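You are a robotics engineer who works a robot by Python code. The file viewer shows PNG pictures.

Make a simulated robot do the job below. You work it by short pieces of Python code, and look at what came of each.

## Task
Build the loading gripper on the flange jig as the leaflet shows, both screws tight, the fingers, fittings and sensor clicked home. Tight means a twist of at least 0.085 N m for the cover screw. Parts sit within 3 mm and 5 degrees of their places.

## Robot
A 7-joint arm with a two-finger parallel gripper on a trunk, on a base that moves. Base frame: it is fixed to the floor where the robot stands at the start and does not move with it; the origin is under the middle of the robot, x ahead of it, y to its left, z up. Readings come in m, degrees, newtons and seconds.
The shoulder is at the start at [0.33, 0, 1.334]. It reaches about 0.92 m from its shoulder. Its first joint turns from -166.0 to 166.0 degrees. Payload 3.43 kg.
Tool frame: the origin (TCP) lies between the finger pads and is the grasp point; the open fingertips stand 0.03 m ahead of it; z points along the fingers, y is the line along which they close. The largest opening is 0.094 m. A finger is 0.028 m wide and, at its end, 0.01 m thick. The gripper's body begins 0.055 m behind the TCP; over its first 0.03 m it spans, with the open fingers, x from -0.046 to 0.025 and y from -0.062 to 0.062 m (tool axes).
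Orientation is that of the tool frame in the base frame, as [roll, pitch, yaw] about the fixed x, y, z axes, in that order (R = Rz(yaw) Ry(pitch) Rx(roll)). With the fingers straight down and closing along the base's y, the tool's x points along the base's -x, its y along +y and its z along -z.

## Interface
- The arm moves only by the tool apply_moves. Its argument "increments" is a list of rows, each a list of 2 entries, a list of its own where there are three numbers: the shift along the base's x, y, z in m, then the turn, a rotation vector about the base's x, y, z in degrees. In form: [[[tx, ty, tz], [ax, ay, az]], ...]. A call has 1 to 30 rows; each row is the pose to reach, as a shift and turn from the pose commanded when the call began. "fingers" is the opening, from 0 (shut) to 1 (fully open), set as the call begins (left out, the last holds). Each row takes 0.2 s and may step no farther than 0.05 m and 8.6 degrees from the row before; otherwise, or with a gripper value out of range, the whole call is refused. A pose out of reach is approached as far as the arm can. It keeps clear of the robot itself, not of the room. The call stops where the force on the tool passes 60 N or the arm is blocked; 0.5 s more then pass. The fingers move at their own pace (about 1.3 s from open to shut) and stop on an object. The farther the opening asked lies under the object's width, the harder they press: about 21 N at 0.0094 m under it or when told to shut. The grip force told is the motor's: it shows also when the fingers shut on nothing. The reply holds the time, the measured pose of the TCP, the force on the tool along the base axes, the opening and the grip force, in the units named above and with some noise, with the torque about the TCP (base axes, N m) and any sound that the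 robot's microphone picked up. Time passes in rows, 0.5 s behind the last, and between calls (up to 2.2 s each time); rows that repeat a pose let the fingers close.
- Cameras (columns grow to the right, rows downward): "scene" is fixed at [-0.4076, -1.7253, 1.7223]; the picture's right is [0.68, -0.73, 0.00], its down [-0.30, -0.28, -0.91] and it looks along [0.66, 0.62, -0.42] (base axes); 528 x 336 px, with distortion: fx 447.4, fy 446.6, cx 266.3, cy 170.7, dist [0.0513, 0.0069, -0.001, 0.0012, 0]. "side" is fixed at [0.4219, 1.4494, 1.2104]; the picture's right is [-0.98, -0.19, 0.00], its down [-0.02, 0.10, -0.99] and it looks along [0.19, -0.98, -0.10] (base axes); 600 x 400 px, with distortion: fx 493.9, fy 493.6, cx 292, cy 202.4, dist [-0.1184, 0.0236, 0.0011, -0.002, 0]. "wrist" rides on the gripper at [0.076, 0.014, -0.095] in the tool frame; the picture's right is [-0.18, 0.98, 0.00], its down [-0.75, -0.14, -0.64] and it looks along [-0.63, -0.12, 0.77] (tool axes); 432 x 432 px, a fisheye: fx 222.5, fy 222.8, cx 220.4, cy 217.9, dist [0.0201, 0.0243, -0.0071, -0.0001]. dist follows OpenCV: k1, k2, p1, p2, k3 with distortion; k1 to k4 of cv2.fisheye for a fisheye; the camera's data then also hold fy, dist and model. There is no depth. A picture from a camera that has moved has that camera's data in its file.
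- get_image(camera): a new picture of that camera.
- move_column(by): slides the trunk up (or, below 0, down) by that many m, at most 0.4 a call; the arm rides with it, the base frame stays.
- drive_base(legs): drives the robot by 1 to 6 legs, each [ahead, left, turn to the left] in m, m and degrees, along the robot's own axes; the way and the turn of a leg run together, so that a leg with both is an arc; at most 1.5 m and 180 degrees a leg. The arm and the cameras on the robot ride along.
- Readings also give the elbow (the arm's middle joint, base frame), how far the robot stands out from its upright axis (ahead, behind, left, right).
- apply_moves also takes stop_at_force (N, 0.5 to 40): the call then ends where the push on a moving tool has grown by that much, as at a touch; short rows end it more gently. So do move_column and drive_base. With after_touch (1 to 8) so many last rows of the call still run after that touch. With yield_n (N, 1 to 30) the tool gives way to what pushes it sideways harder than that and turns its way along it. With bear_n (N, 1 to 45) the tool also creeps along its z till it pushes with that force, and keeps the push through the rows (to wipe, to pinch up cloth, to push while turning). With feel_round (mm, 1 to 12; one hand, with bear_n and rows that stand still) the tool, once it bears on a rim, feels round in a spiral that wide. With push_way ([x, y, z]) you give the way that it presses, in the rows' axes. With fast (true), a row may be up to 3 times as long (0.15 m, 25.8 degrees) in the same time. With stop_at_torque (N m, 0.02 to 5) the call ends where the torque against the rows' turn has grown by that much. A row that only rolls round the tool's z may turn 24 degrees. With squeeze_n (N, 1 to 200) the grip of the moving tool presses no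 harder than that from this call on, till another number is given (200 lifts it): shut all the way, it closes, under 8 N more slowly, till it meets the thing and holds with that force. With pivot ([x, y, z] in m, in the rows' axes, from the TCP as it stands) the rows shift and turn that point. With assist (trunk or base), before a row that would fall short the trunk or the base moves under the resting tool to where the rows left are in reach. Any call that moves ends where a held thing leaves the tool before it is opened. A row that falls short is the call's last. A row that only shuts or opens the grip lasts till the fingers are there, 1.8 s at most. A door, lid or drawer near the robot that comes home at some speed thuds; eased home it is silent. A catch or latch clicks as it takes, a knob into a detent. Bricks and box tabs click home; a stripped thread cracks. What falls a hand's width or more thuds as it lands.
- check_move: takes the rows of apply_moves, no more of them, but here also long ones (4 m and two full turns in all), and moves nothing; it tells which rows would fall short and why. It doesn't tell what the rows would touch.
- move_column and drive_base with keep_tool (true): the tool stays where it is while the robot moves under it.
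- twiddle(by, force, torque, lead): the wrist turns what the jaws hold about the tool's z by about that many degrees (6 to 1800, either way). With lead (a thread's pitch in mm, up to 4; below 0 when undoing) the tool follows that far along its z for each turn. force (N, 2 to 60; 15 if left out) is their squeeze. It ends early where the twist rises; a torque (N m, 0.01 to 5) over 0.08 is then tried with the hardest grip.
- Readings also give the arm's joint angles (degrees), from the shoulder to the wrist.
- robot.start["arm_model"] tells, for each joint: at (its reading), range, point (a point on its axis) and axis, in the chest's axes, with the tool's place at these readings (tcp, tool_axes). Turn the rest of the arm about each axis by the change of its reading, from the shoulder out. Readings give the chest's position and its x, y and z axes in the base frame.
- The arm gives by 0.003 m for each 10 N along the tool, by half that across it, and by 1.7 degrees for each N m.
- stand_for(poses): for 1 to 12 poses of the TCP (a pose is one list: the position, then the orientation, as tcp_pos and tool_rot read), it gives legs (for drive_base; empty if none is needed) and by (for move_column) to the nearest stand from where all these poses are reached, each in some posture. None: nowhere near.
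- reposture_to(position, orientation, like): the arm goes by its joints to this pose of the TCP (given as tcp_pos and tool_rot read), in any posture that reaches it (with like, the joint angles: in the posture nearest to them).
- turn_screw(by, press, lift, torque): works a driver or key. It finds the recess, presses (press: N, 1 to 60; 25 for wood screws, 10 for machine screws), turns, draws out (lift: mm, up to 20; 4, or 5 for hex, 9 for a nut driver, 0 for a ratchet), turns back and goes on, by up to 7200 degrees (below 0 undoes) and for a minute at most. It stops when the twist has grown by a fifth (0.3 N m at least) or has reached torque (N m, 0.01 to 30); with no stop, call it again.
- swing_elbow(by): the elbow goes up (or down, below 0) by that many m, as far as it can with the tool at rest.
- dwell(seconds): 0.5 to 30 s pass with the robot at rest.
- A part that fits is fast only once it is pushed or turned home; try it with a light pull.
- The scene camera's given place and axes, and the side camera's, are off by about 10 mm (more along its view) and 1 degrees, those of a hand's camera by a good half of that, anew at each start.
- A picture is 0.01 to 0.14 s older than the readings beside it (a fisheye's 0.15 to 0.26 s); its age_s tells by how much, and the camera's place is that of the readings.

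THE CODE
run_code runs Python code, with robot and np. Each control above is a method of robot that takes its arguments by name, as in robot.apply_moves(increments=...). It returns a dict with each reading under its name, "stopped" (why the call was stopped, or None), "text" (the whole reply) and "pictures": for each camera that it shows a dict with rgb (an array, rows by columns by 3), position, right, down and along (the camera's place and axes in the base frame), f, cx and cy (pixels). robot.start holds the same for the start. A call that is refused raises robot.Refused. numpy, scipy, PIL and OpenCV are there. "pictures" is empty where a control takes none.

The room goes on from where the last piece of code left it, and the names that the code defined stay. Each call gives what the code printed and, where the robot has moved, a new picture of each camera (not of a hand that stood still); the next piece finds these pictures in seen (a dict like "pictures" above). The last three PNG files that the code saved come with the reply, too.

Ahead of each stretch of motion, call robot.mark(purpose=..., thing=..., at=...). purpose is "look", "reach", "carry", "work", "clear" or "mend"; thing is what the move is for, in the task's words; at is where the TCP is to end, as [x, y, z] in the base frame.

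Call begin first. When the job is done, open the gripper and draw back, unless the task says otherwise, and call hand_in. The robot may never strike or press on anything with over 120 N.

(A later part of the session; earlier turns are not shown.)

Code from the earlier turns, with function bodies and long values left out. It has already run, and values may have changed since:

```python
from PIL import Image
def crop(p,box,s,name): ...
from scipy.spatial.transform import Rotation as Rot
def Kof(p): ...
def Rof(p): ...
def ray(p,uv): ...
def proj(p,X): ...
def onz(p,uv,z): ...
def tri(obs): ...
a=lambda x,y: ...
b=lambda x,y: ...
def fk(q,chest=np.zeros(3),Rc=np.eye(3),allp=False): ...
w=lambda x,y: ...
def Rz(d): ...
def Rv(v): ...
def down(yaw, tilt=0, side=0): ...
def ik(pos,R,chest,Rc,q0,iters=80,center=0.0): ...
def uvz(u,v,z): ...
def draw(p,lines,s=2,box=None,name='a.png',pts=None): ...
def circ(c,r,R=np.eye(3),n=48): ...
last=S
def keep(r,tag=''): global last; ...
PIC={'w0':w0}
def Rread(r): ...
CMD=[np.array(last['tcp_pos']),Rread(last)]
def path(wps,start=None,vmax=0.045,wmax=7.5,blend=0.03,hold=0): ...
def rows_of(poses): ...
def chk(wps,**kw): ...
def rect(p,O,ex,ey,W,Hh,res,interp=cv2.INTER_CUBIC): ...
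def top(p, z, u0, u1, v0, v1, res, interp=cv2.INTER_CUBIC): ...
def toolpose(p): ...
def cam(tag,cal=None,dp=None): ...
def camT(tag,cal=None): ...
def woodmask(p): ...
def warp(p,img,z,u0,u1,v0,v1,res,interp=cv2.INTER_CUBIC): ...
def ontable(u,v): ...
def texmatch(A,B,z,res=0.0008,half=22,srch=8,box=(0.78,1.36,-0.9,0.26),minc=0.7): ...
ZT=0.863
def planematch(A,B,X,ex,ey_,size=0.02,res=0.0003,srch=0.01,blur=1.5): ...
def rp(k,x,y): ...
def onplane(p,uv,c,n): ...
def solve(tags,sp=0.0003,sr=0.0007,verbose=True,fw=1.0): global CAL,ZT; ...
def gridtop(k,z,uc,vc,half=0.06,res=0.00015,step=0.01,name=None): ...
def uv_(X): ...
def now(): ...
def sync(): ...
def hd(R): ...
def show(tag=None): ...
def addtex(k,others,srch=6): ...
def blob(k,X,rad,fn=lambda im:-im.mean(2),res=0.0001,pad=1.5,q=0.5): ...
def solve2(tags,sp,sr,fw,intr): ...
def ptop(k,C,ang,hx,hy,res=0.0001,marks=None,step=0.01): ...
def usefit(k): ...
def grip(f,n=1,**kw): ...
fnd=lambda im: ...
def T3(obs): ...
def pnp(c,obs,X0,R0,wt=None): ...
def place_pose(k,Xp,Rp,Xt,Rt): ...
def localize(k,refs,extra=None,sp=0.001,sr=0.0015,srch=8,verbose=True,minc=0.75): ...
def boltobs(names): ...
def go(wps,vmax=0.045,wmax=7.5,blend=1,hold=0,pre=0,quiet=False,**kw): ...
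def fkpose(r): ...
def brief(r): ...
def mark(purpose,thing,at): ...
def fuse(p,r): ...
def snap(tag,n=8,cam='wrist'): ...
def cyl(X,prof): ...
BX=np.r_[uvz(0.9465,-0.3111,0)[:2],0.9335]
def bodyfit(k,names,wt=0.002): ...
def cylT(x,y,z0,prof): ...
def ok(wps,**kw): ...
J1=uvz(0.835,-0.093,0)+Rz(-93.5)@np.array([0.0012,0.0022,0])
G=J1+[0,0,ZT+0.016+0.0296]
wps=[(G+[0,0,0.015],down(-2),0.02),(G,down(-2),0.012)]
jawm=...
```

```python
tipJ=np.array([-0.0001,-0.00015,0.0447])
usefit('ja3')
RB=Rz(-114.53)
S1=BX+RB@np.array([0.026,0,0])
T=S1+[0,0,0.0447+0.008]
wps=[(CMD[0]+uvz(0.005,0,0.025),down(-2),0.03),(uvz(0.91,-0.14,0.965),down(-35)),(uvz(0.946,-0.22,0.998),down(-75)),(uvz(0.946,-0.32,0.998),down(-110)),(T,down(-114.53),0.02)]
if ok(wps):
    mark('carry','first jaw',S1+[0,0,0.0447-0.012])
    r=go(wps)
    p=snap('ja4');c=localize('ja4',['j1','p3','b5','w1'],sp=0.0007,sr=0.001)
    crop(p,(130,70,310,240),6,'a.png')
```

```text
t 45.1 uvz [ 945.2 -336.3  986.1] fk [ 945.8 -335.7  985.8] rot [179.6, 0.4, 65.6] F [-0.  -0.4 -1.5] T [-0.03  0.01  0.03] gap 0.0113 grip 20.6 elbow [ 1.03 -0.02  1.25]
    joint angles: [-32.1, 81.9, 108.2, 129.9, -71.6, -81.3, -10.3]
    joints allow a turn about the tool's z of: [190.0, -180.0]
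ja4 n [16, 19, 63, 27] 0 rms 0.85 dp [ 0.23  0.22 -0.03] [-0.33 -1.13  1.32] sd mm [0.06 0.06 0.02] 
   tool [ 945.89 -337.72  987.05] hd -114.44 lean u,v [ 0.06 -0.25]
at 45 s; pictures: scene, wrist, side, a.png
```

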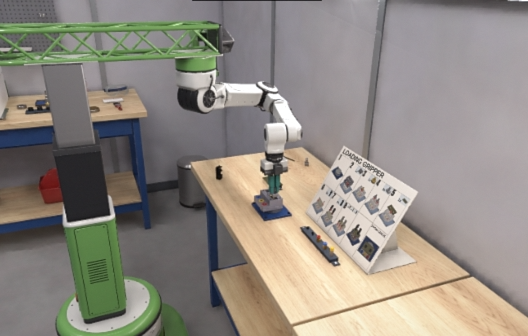

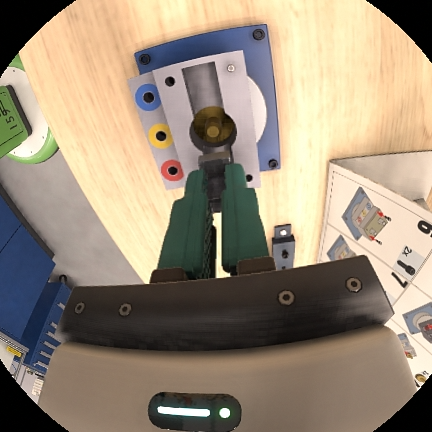

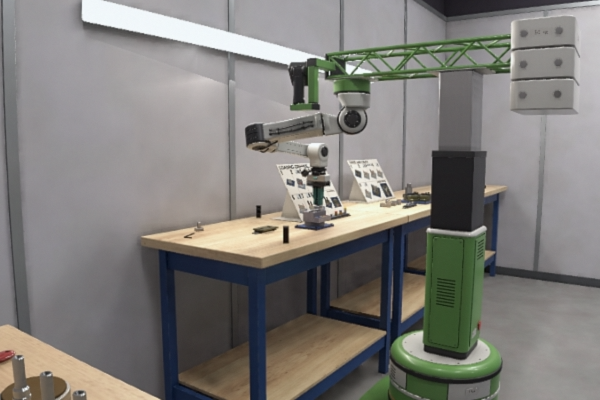

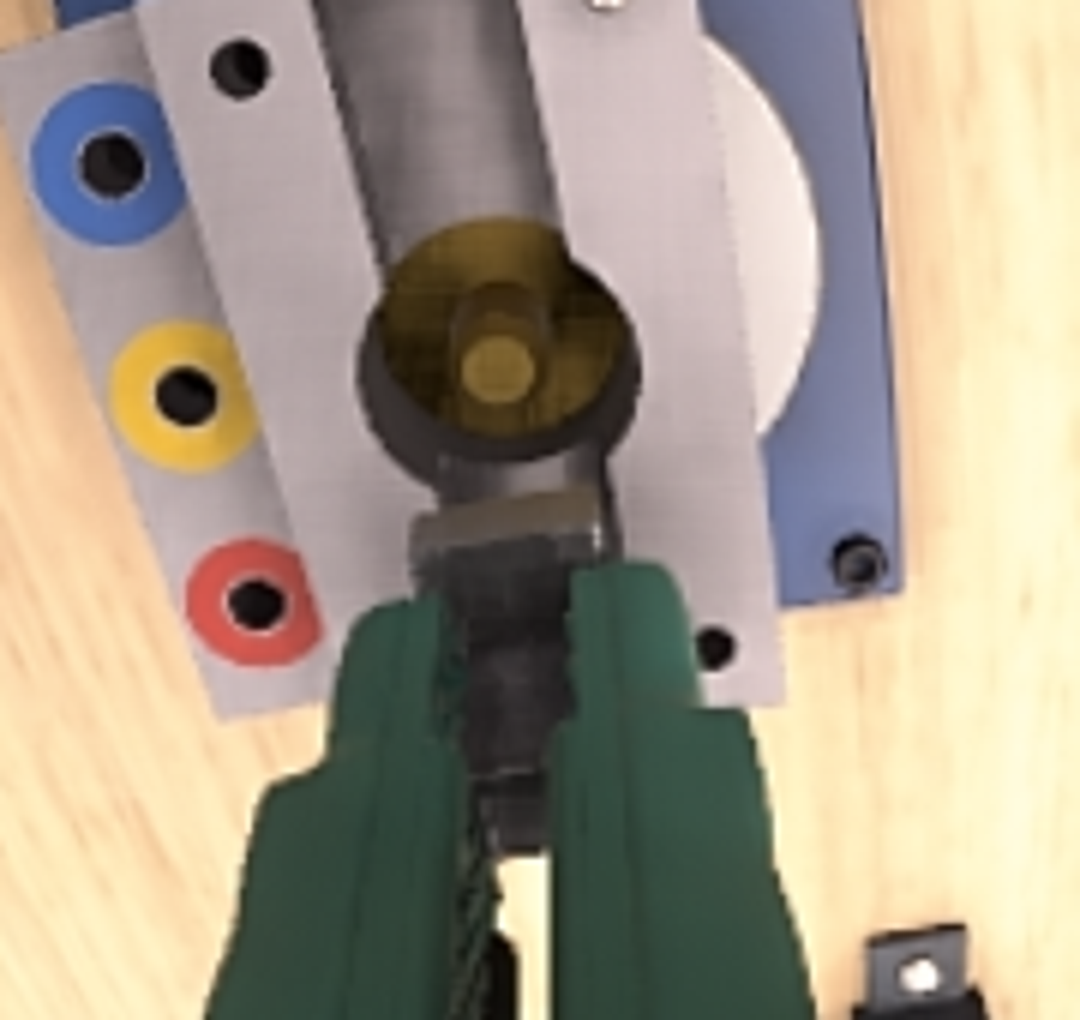

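```python
X,an=bodyfit('ja4',['h1','h2','pr','py','pb'])
def seat(k,Xt,Rtool,tip):
    usefit(k);T=np.array(Xt)-Rtool@tip
    print('shift mm',np.round(uv_(T-CMD[0])*1000,2),'turn',np.round(uv_(np.degrees(Rot.from_matrix(Rtool@CMD[1].T).as_rotvec())),2));return T
R_=down(an)
T=seat('ja4',X+Rz(an)@np.array([0.026,0,-0.012]),R_,tipJ)
r=go([(T+[0,0,0.016],R_,0.003),(T-[0,0,0.002],R_,0.003)],stop_at_force=7)
p=snap('ja5');c=localize('ja5',['ja4'],sp=0.0007,sr=0.001)
crop(p,(130,70,310,240),6,'a.png');print(uv_(T)*1000)
```

```text
ja4 body [ 947.26 -310.19  933.2 ] -114.47 tilt [ 0.02 -0.03] [-0.02 -0.27 -0.14  0.08  0.07 -0.18  0.13  0.3  -0.02  0.1 ]
shift mm [  1.53   1.63 -21.15] turn [ 0.25  0.06 -0.04]
t 47.3 uvz [ 947.8 -336.   965.7] fk [ 947.8 -334.5  965.1] rot [-179.7, 0.2, 65.6] F [-0.6 -0.3  4.1] T [ 0.08  0.   -0.01] gap 0.0113 grip 20.7 elbow [ 1.03 -0.02  1.24]
    joint angles: [-32.4, 80.1, 110.6, 127.9, -69.5, -80.2, -8.8]
    joints allow a turn about the tool's z of: [200.0, -180.0]
ja5 n [65] 0 rms 0.44 dp [0.08 0.18 0.07] [-0.54 -0.98 -0.05] sd mm [0.05 0.05 0.02] 
   tool [ 947.88 -336.58  965.21] hd -114.34 lean u,v [-0.42 -0.13]
[ 947.42   -336.0881  965.9027]
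at 47 s; pictures: scene, wrist, side, a.png
```

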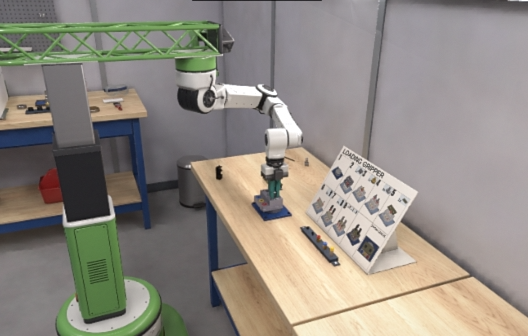

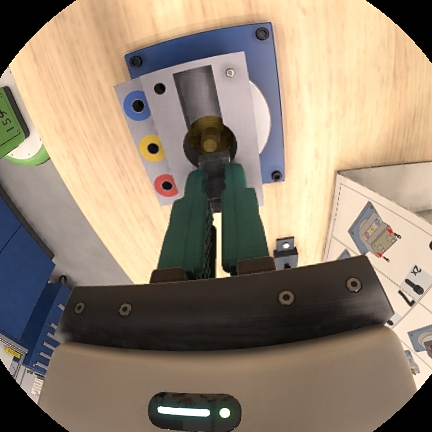

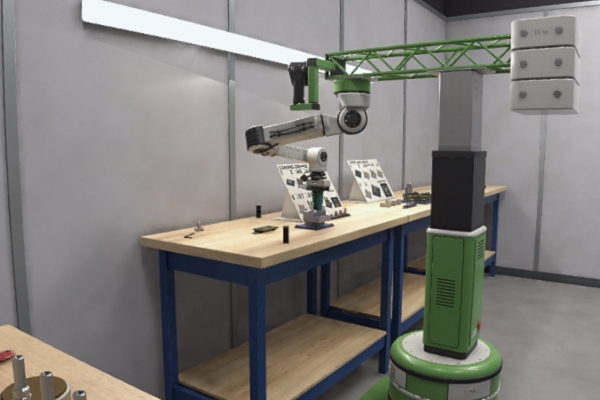

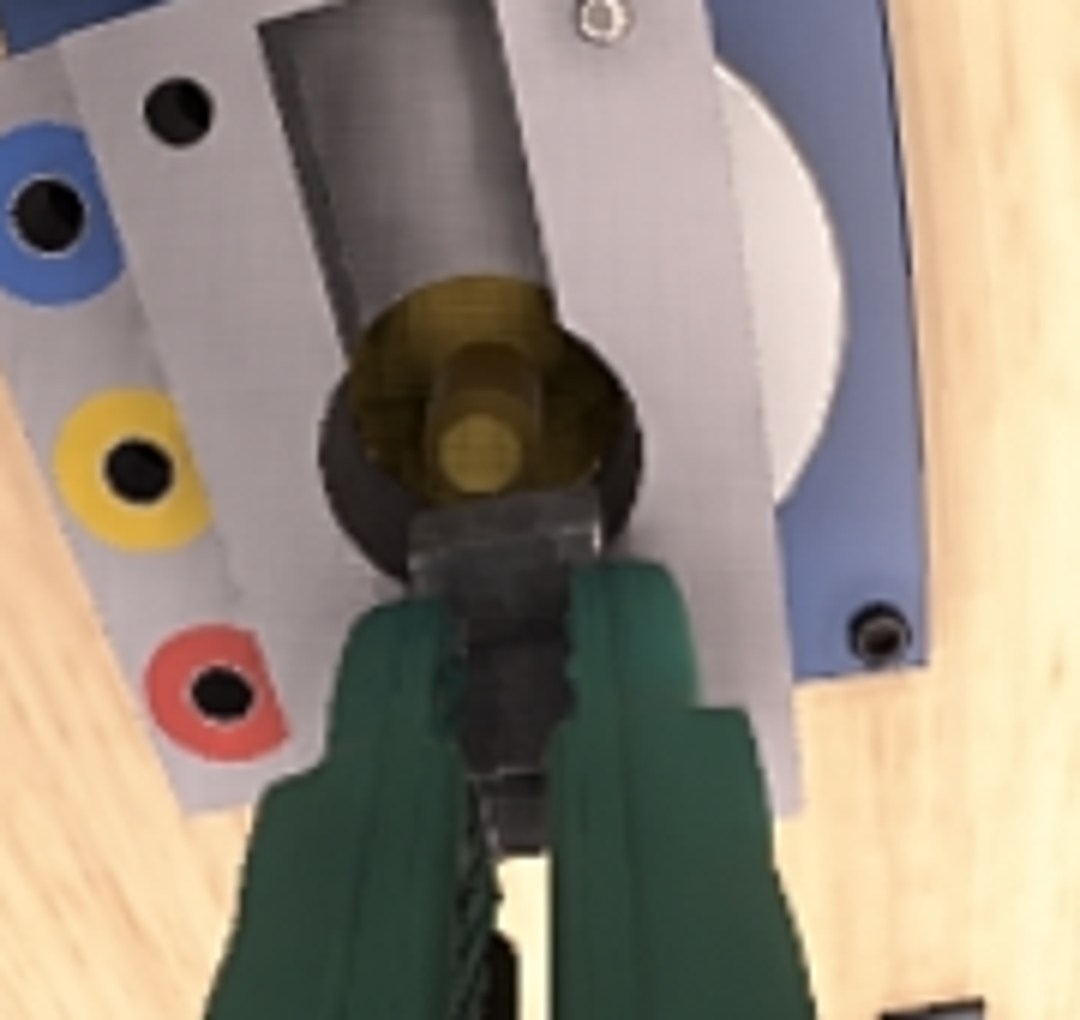

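```python
usefit('ja5');CMD[0][2]-=0.001
P_=CMD[0].copy()
T=uvz(1.283,0.051,0.945)
wps=[(P_+[0,0,0.04],CMD[1],0.03),(uvz(1.02,-0.25,1.005),down(-119)),(uvz(1.24,0.0,0.975),down(-138)),(T,down(-141.5))]
if ok(wps):
    mark('clear','first jaw',P_+[0,0,0.036])
    r=go([(P_+[0,0,0.036],CMD[1],0.03)],pre=1,fingers=0.36)
    p=snap('ja6')
    mark('reach','second jaw',uvz(1.283,0.051,0.906))
    r=go(wps[1:])
    p=snap('jb1');c=localize('jb1',['w1','b1'],sp=0.0007,sr=0.001,srch=10)
    J2=uvz(1.283,0.051,0)
    Image.fromarray(np.hstack([ptop('jb1',J2+[0,0,z],-141.5-90,0.03,0.03,0.000075,marks=[m]) for z,m in ((ZT+0.011,(0,0,0.0195,0.0335)),(ZT+0.0355,(0,0,0.0113,0.0113)))])).save('a.png')
    c=localize('ja6',['ja4'],sp=0.0007,sr=0.001);X,an=bodyfit('ja6',['h1','py','pb','pr'])
    draw(c,jawm(X+Rz(an)@np.array([0.026,0,-0.012]),Rz(an)),8,(160,90,280,200),'b.png')
```

```text
t 49.6 uvz [ 949.1 -335.2  999.3] fk [ 948.4 -333.1  999.1] rot [-179.6, 0.2, 65.6] F [ 0.1  0.  -0.5] T [0.   0.02 0.03] gap 0.0332 grip 0.1 elbow [ 1.03 -0.02  1.26]
    joint angles: [-32.9, 82.7, 106.3, 130.2, -74.0, -82.3, -9.2]
    joints allow a turn about the tool's z of: [190.0, -180.0]
t 52.9 uvz [1283.4   52.5  944.1] fk [1283.4   54.9  942.5] rot [179.8, 0.0, 38.2] F [0.1 0.2 0.4] T [0.01 0.   0.03] gap 0.0332 grip 0.1 elbow [0.96 0.06 1.23]
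    joint angles: [-49.8, 76.9, 96.0, 45.8, -84.7, -76.4, 120.2]
    joints allow a turn about the tool's z of: [50.0, -290.0]
jb1 n [93, 5] 0 rms 0.81 dp [ 0.02  0.12 -0.13] [-2.48 -0.36  0.06] sd mm [0.04 0.08 0.06] 
   tool [1281.31   52.26  943.02] hd -141.81 lean u,v [ 0.11 -0.13]
ja6 n [79] 0 rms 0.47 dp [0.1  0.14 0.08] [-0.75 -0.99 -0.07] sd mm [0.06 0.06 0.02] 
   tool [ 948.07 -335.35  999.03] hd -114.32 lean u,v [-0.45 -0.16]
ja6 body [ 947.17 -310.51  933.22] -114.84 tilt [-0.02 -0.03] [ 0.01 -0.22  0.02  0.22  0.07  0.18 -0.11 -0.16]
at 53 s; pictures: scene, wrist, side, a.png, b.png
```

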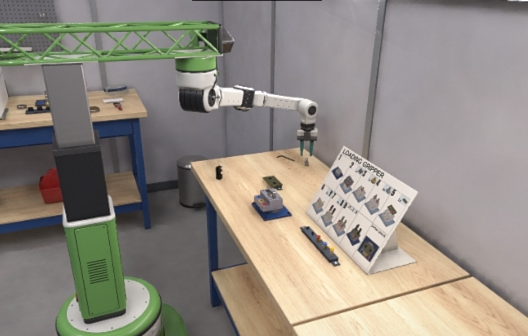

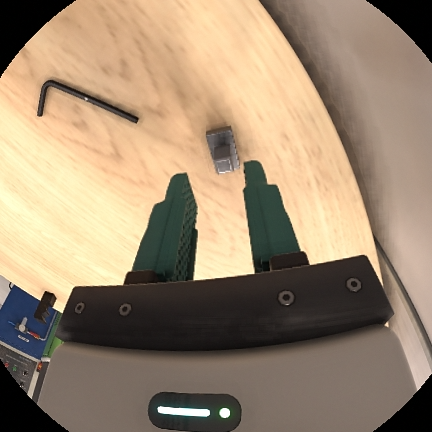

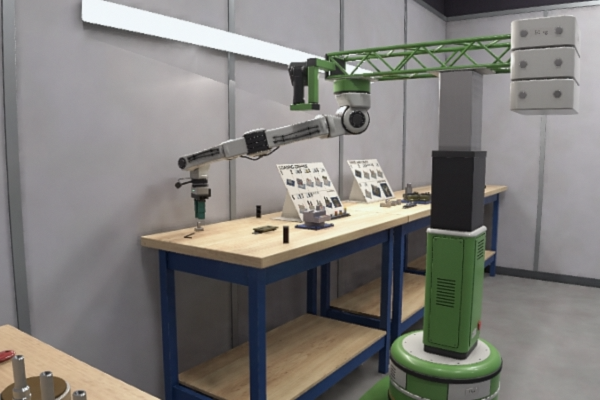

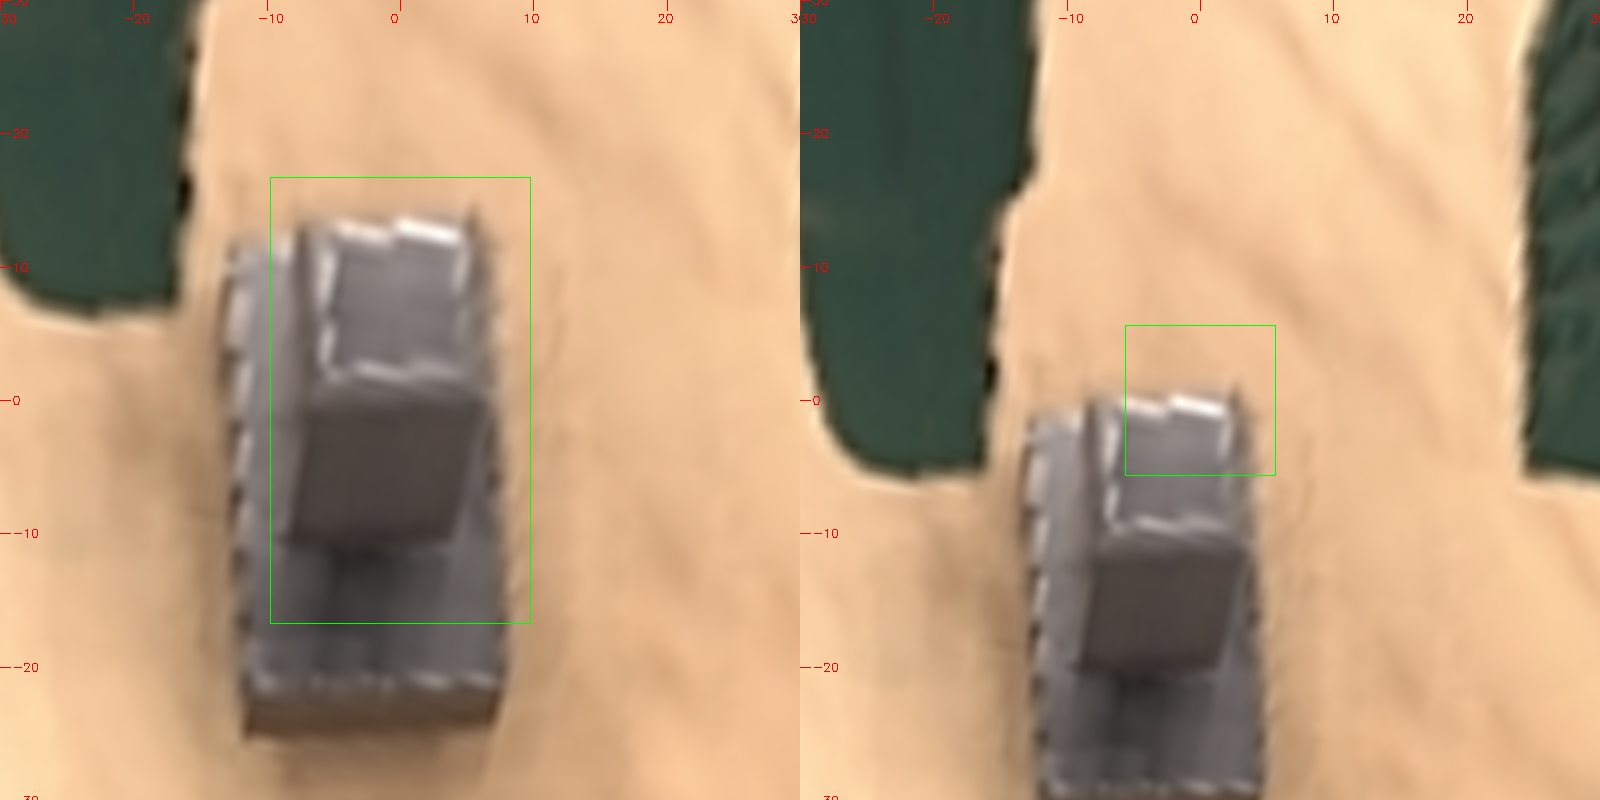

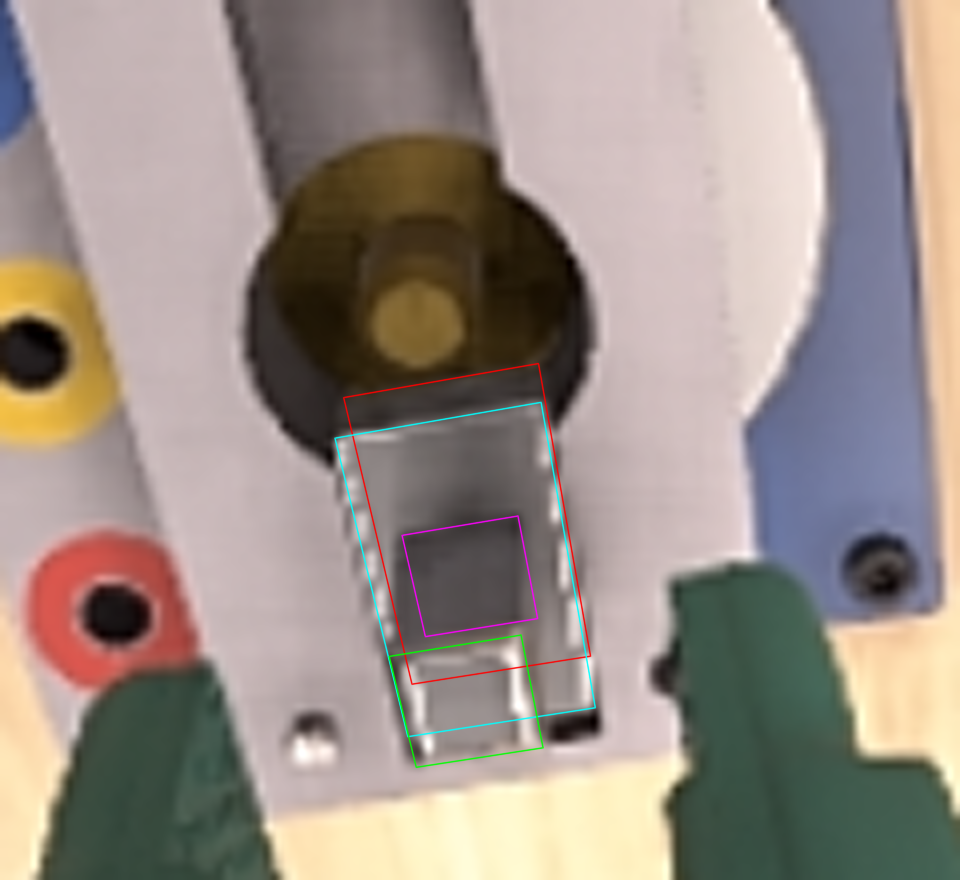

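```python
BX=X.copy();JA=an
J2=uvz(1.283,0.051,0)+Rz(-231.5)@np.array([-0.0025,-0.0048,0]);H2=-139.5
usefit('jb1')
G=J2+[0,0,ZT+0.016+0.0296]
wps=[(G+[0,0,0.018],down(H2),0.02),(G,down(H2),0.012)]
if ok(wps):
    r=go(wps);r=grip(0.0)
    p=snap('jb2');c=localize('jb2',['jb1'],sp=0.0007,sr=0.001)
    tipJ=c['R'].T@(J2+[0,0,ZT]-c['t']);print(tipJ*1000);tipJ[1]=-0.00015
    draw(camT('jb2'),jawm(tipJ,np.diag([1,-1,-1.])),10,(175,135,265,225),'a.png')
```

```text
t 53.9 uvz [1288.8   53.1  906.6] fk [1289.4   54.4  906.3] rot [179.9, -0.3, 40.5] F [-0.8  0.1  0.2] T [-0.03  0.02 -0.01] gap 0.0332 grip 0.1 elbow [0.97 0.04 1.21]
    joint angles: [-46.5, 73.6, 95.4, 38.9, -83.3, -73.7, 121.2]
    joints allow a turn about the tool's z of: [50.0, -290.0]
t 54.9 uvz [1289.3   54.6  907.1] fk [1289.1   56.3  907.4] rot [179.9, -0.3, 40.5] F [-0.5 -0.  -0.9] T [-0.04  0.04 -0.02] gap 0.0115 grip 21.1 elbow [0.97 0.04 1.21]
    mean force: [-0.26, 0.11, -0.1]
    joint angles: [-46.7, 73.7, 95.4, 39.0, -83.3, -73.7, 121.2]
    joints allow a turn about the tool's z of: [50.0, -290.0]
jb2 n [78] 0 rms 0.57 dp [ 0.03  0.04 -0.13] [-2.6  -1.38  0.22] sd mm [0.03 0.05 0.03] 
   tool [1287.01   52.98  907.32] hd -139.58 lean u,v [0.24 0.34]
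[ 0.891  -0.1949 46.5846]
at 55 s; pictures: scene, wrist, side, a.png
```

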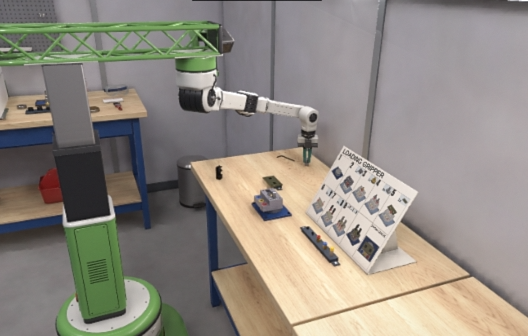

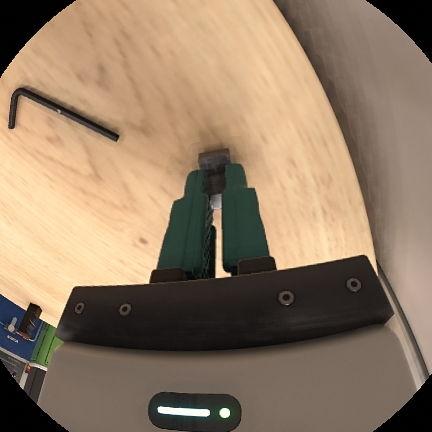

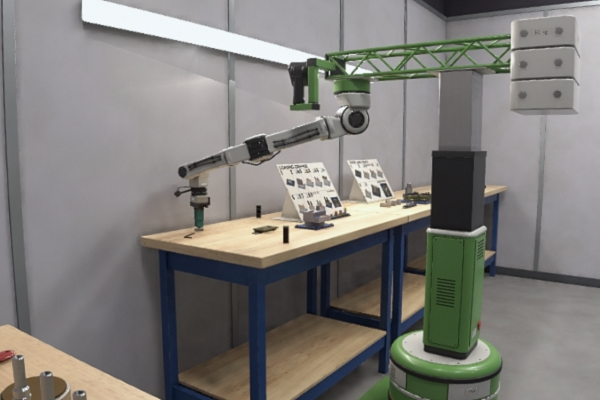

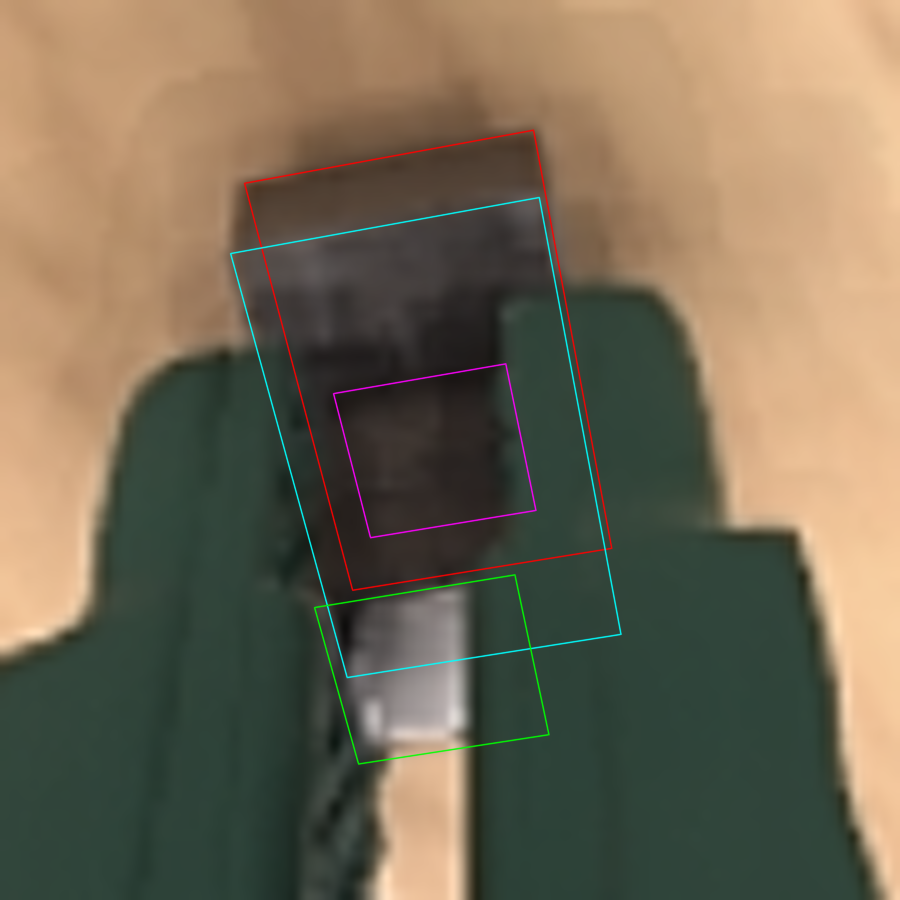

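```python
tipJ=np.array([0.0007,-0.00025,0.0466])
usefit('jb2')
S2=BX+Rz(JA)@np.array([-0.026,0,0])
T=S2+[0,0,0.0466+0.008]
wps=[(CMD[0]+uvz(-0.005,-0.005,0.04),down(H2),0.035),(uvz(1.18,-0.05,0.98),down(-132)),(uvz(0.97,-0.26,1.003),down(-116)),(T,down(JA),0.02)]
if ok(wps):
    mark('carry','second jaw',S2+[0,0,0.0466-0.012])
    r=go(wps)
    p=snap('jb3');c=localize('jb3',['ja4','p3','b5','w1'],sp=0.0007,sr=0.001)
    crop(p,(130,70,310,240),6,'a.png')
```

```text
t 58.3 uvz [ 950.9 -284.4  986.7] fk [ 949.5 -284.3  987.6] rot [-179.9, 0.5, 65.2] F [ 0.  -0.1 -0.2] T [-0.03 -0.    0.02] gap 0.0114 grip 21.0 elbow [0.97 0.05 1.2 ]
    joint angles: [-47.5, 72.9, 104.9, 133.3, -67.5, -90.8, 2.8]
    joints allow a turn about the tool's z of: [190.0, -190.0]
jb3 n [70, 37, 62, 37] 0 rms 0.74 dp [0.06 0.13 0.06] [ 0.92 -0.04  0.46] sd mm [0.03 0.04 0.02] 
   tool [ 950.5  -284.17  987.74] hd -114.74 lean u,v [-0.16 -0.52]
at 58 s; pictures: scene, wrist, side, a.png
```

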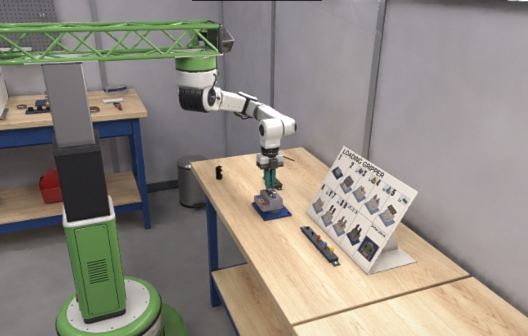

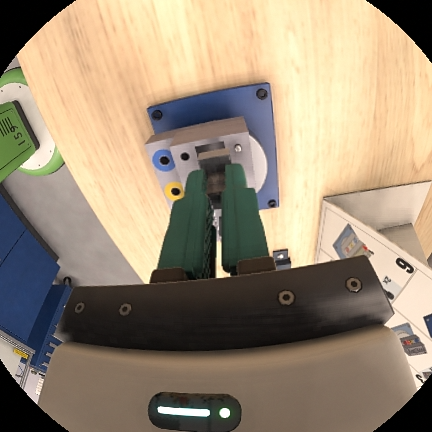

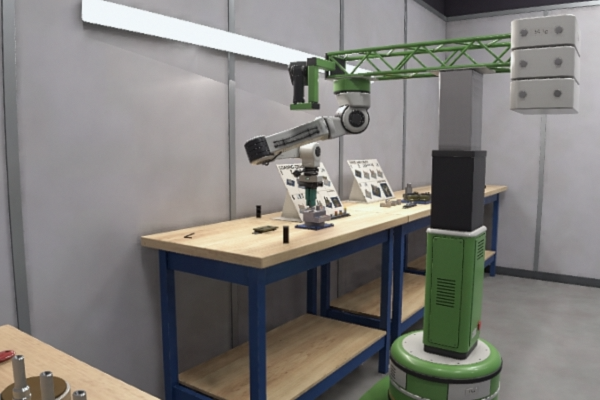

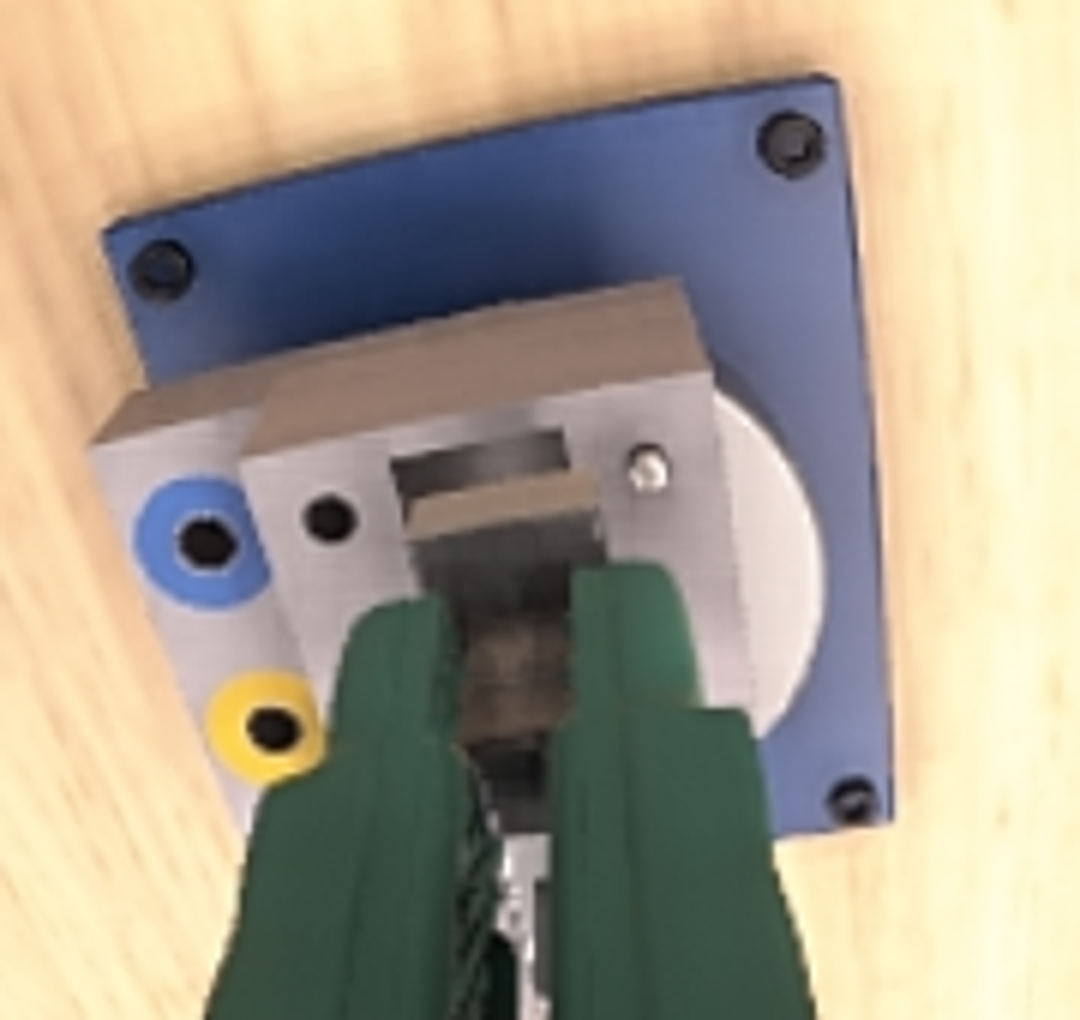

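```python
X,an=bodyfit('jb3',['h1','py','pb'])
R_=down(-114.7)
T=seat('jb3',X+Rz(an)@np.array([-0.026,0,-0.012]),R_,tipJ)
r=go([(T+[0,0,0.0165],R_,0.003),(T-[0,0,0.002],R_,0.003)],stop_at_force=7)
p=snap('jb4');c=localize('jb4',['jb3'],sp=0.0007,sr=0.001)
crop(p,(130,70,310,240),6,'a.png');print(uv_(T)*1000)
```

```text
jb3 body [ 946.49 -311.06  931.73] -115.2 tilt [-0.01 -0.02] [ 0.   -0.1  -0.07  0.01  0.07  0.11]
shift mm [ -3.45  -1.59 -21.41] turn [ 0.52 -0.16  0.04]
t 61.0 uvz [ 947.2 -284.8  967.7] fk [ 946.3 -284.4  968.3] rot [179.5, -0.4, 65.1] F [-0.4 -0.2 -1.2] T [-0.01  0.    0.  ] gap 0.0114 grip 21.1 elbow [0.96 0.04 1.19]
    joint angles: [-47.1, 71.7, 107.8, 132.6, -64.1, -90.3, 2.2]
    joints allow a turn about the tool's z of: [200.0, -190.0]
    stopped in row 10: the force on the tool changed by as much as was asked; the commanded pose now lies on the row's line, as far along as the tool got
jb4 n [105] 0 rms 0.38 dp [ 0.07  0.12 -0.03] [-0.3  -0.69 -0.2 ] sd mm [0.04 0.04 0.02] 
   tool [ 946.62 -285.47  967.57] hd -114.83 lean u,v [0.41 0.36]
[ 947.052  -285.7597  966.3299]
at 61 s; pictures: scene, wrist, side, a.png
```

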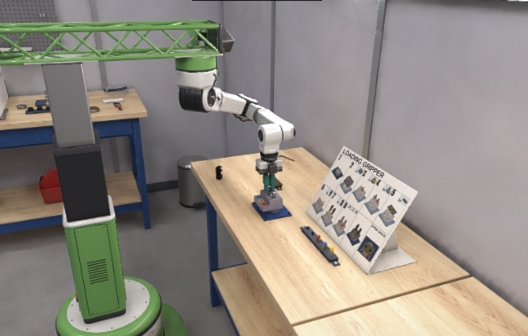

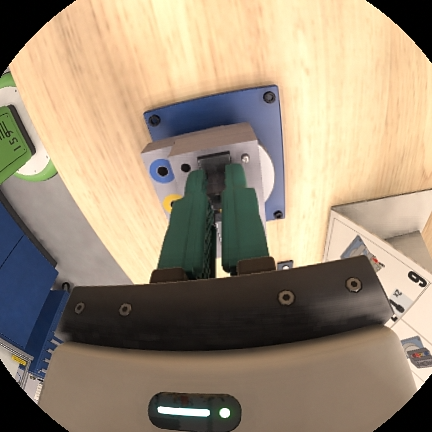

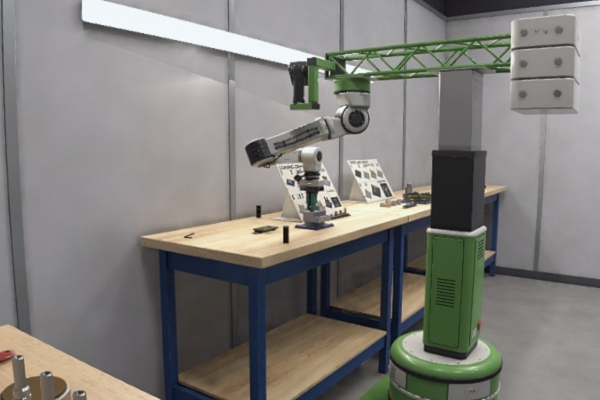

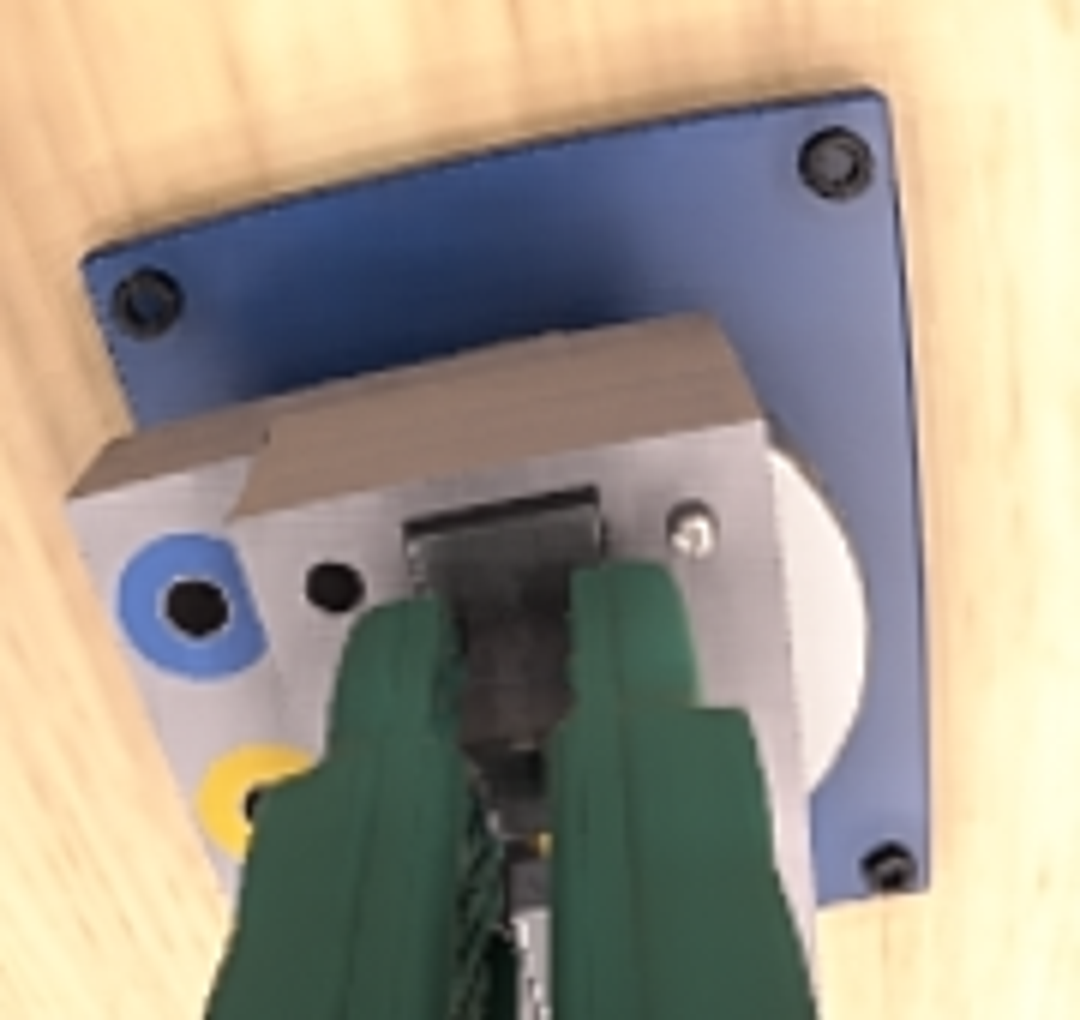

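```python
CC=uvz(1.043,-0.088,0)
ims=[]
for z in (0.875,0.880):
    ims.append(np.hstack([ptop(k,CC+[0,0,z],-114.5,0.065,0.04,0.00025) for k in ('w1','p6','w0')]))
Image.fromarray(np.vstack(ims)).save('a.png')
crop(PIC['p6'],(340,160,432,225),12,'b.png')
```

```text
at 61 s; pictures: a.png, b.png
```

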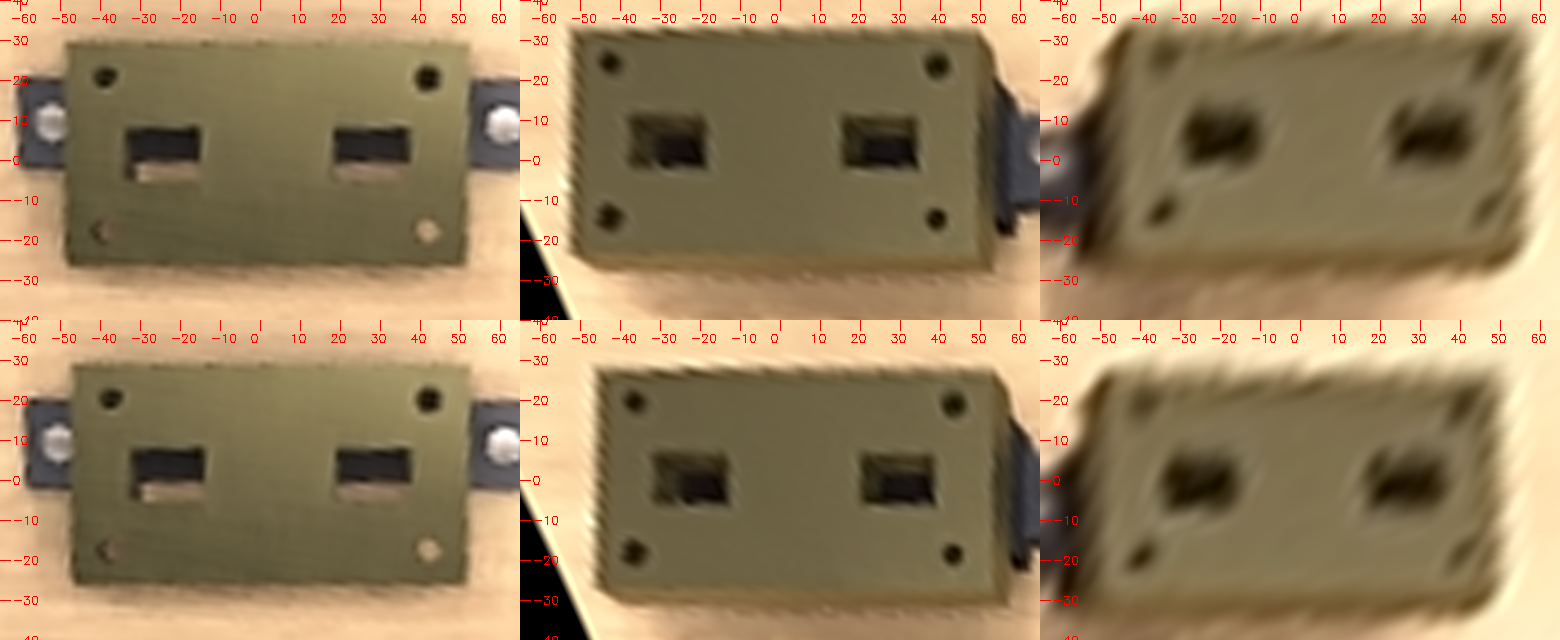

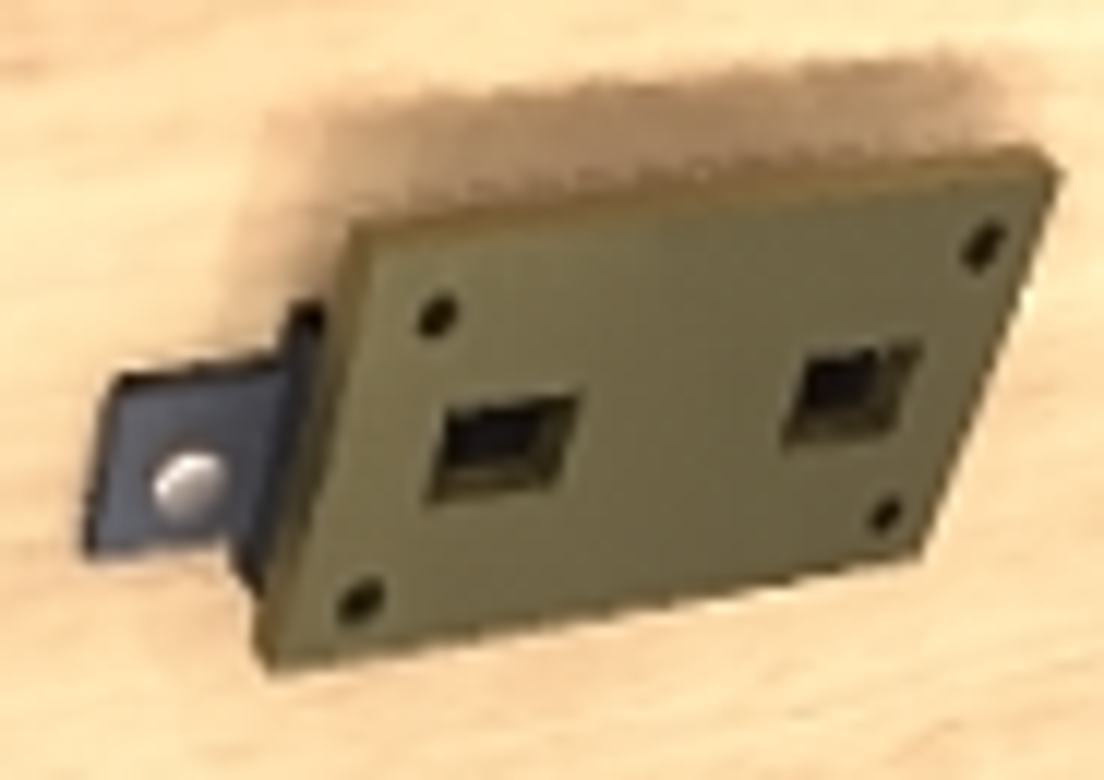

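```python
usefit('jb4')
P_=CMD[0].copy()
CC=uvz(1.0443,-0.0903,0.8787)
T=np.r_[CC[:2],0.945]
wps=[(P_+[0,0,0.032],CMD[1],0.03),(uvz(0.99,-0.19,0.995),down(-114.7)),(T+[0,0,0.01],down(-114.7)),(T,down(-114.7),0.03)]
if ok(wps):
    mark('clear','second jaw',P_+[0,0,0.032])
    r=go(wps[:1],pre=1,fingers=0.24)
    p=snap('jb5')
    mark('reach','cover',np.r_[CC[:2],0.903])
    r=go(wps[1:],fingers=0.8)
    p=snap('c1');c=localize('c1',['w1','ja1','jb3','p6'],sp=0.0007,sr=0.001)
    Image.fromarray(ptop('c1',CC,-114.5,0.07,0.04,0.0001,marks=[(0,0,0.0995,0.0557),(0.026,0,0.019,0.0125),(-0.026,0,0.019,0.0125)])).save('a.png')
    c=localize('jb5',['jb3'],sp=0.0007,sr=0.001)
    draw(c,jawm(BX+Rz(JA)@np.array([-0.026,0,-0.012]),Rz(JA))+jawm(BX+Rz(JA)@np.array([0.026,0,-0.012]),Rz(JA)),8,(150,110,280,240),'b.png')
```

```text
t 62.8 uvz [ 946.5 -285.4  999.4] fk [ 946.1 -286.1 1000.7] rot [179.4, -0.3, 65.1] F [ 0.2  0.1 -0.2] T [-0.01 -0.02  0.  ] gap 0.0222 grip 0.1 elbow [0.97 0.04 1.2 ]
    joint angles: [-46.1, 73.5, 103.0, 134.7, -68.7, -93.0, 0.7]
    joints allow a turn about the tool's z of: [180.0, -180.0]
t 64.6 uvz [1044.5  -88.3  944.6] fk [1042.3  -89.5  945.4] rot [-179.8, 0.0, 65.5] F [ 0.  -0.8  0.1] T [ 0.02 -0.   -0.02] gap 0.075 grip 0.0 elbow [0.84 0.15 1.24]
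    joint angles: [-73.9, 79.7, 110.0, 114.1, -72.1, -76.6, 46.2]
    joints allow a turn about the tool's z of: [30.0, -240.0]
c1 n [91, 57, 14, 28] 0 rms 1.35 dp [ 0.04  0.14 -0.02] [-1.12 -0.86  0.46] sd mm [0.03 0.03 0.01] 
   tool [1042.28  -90.72  944.87] hd -114.58 lean u,v [-0.29 -0.05]
jb5 n [132] 0 rms 0.5 dp [0.08 0.2  0.02] [-0.74 -0.09 -1.98] sd mm [0.04 0.05 0.02] 
   tool [ 945.74 -286.36  998.45] hd -114.83 lean u,v [0.38 0.3 ]
at 65 s; pictures: scene, wrist, side, a.png, b.png
```

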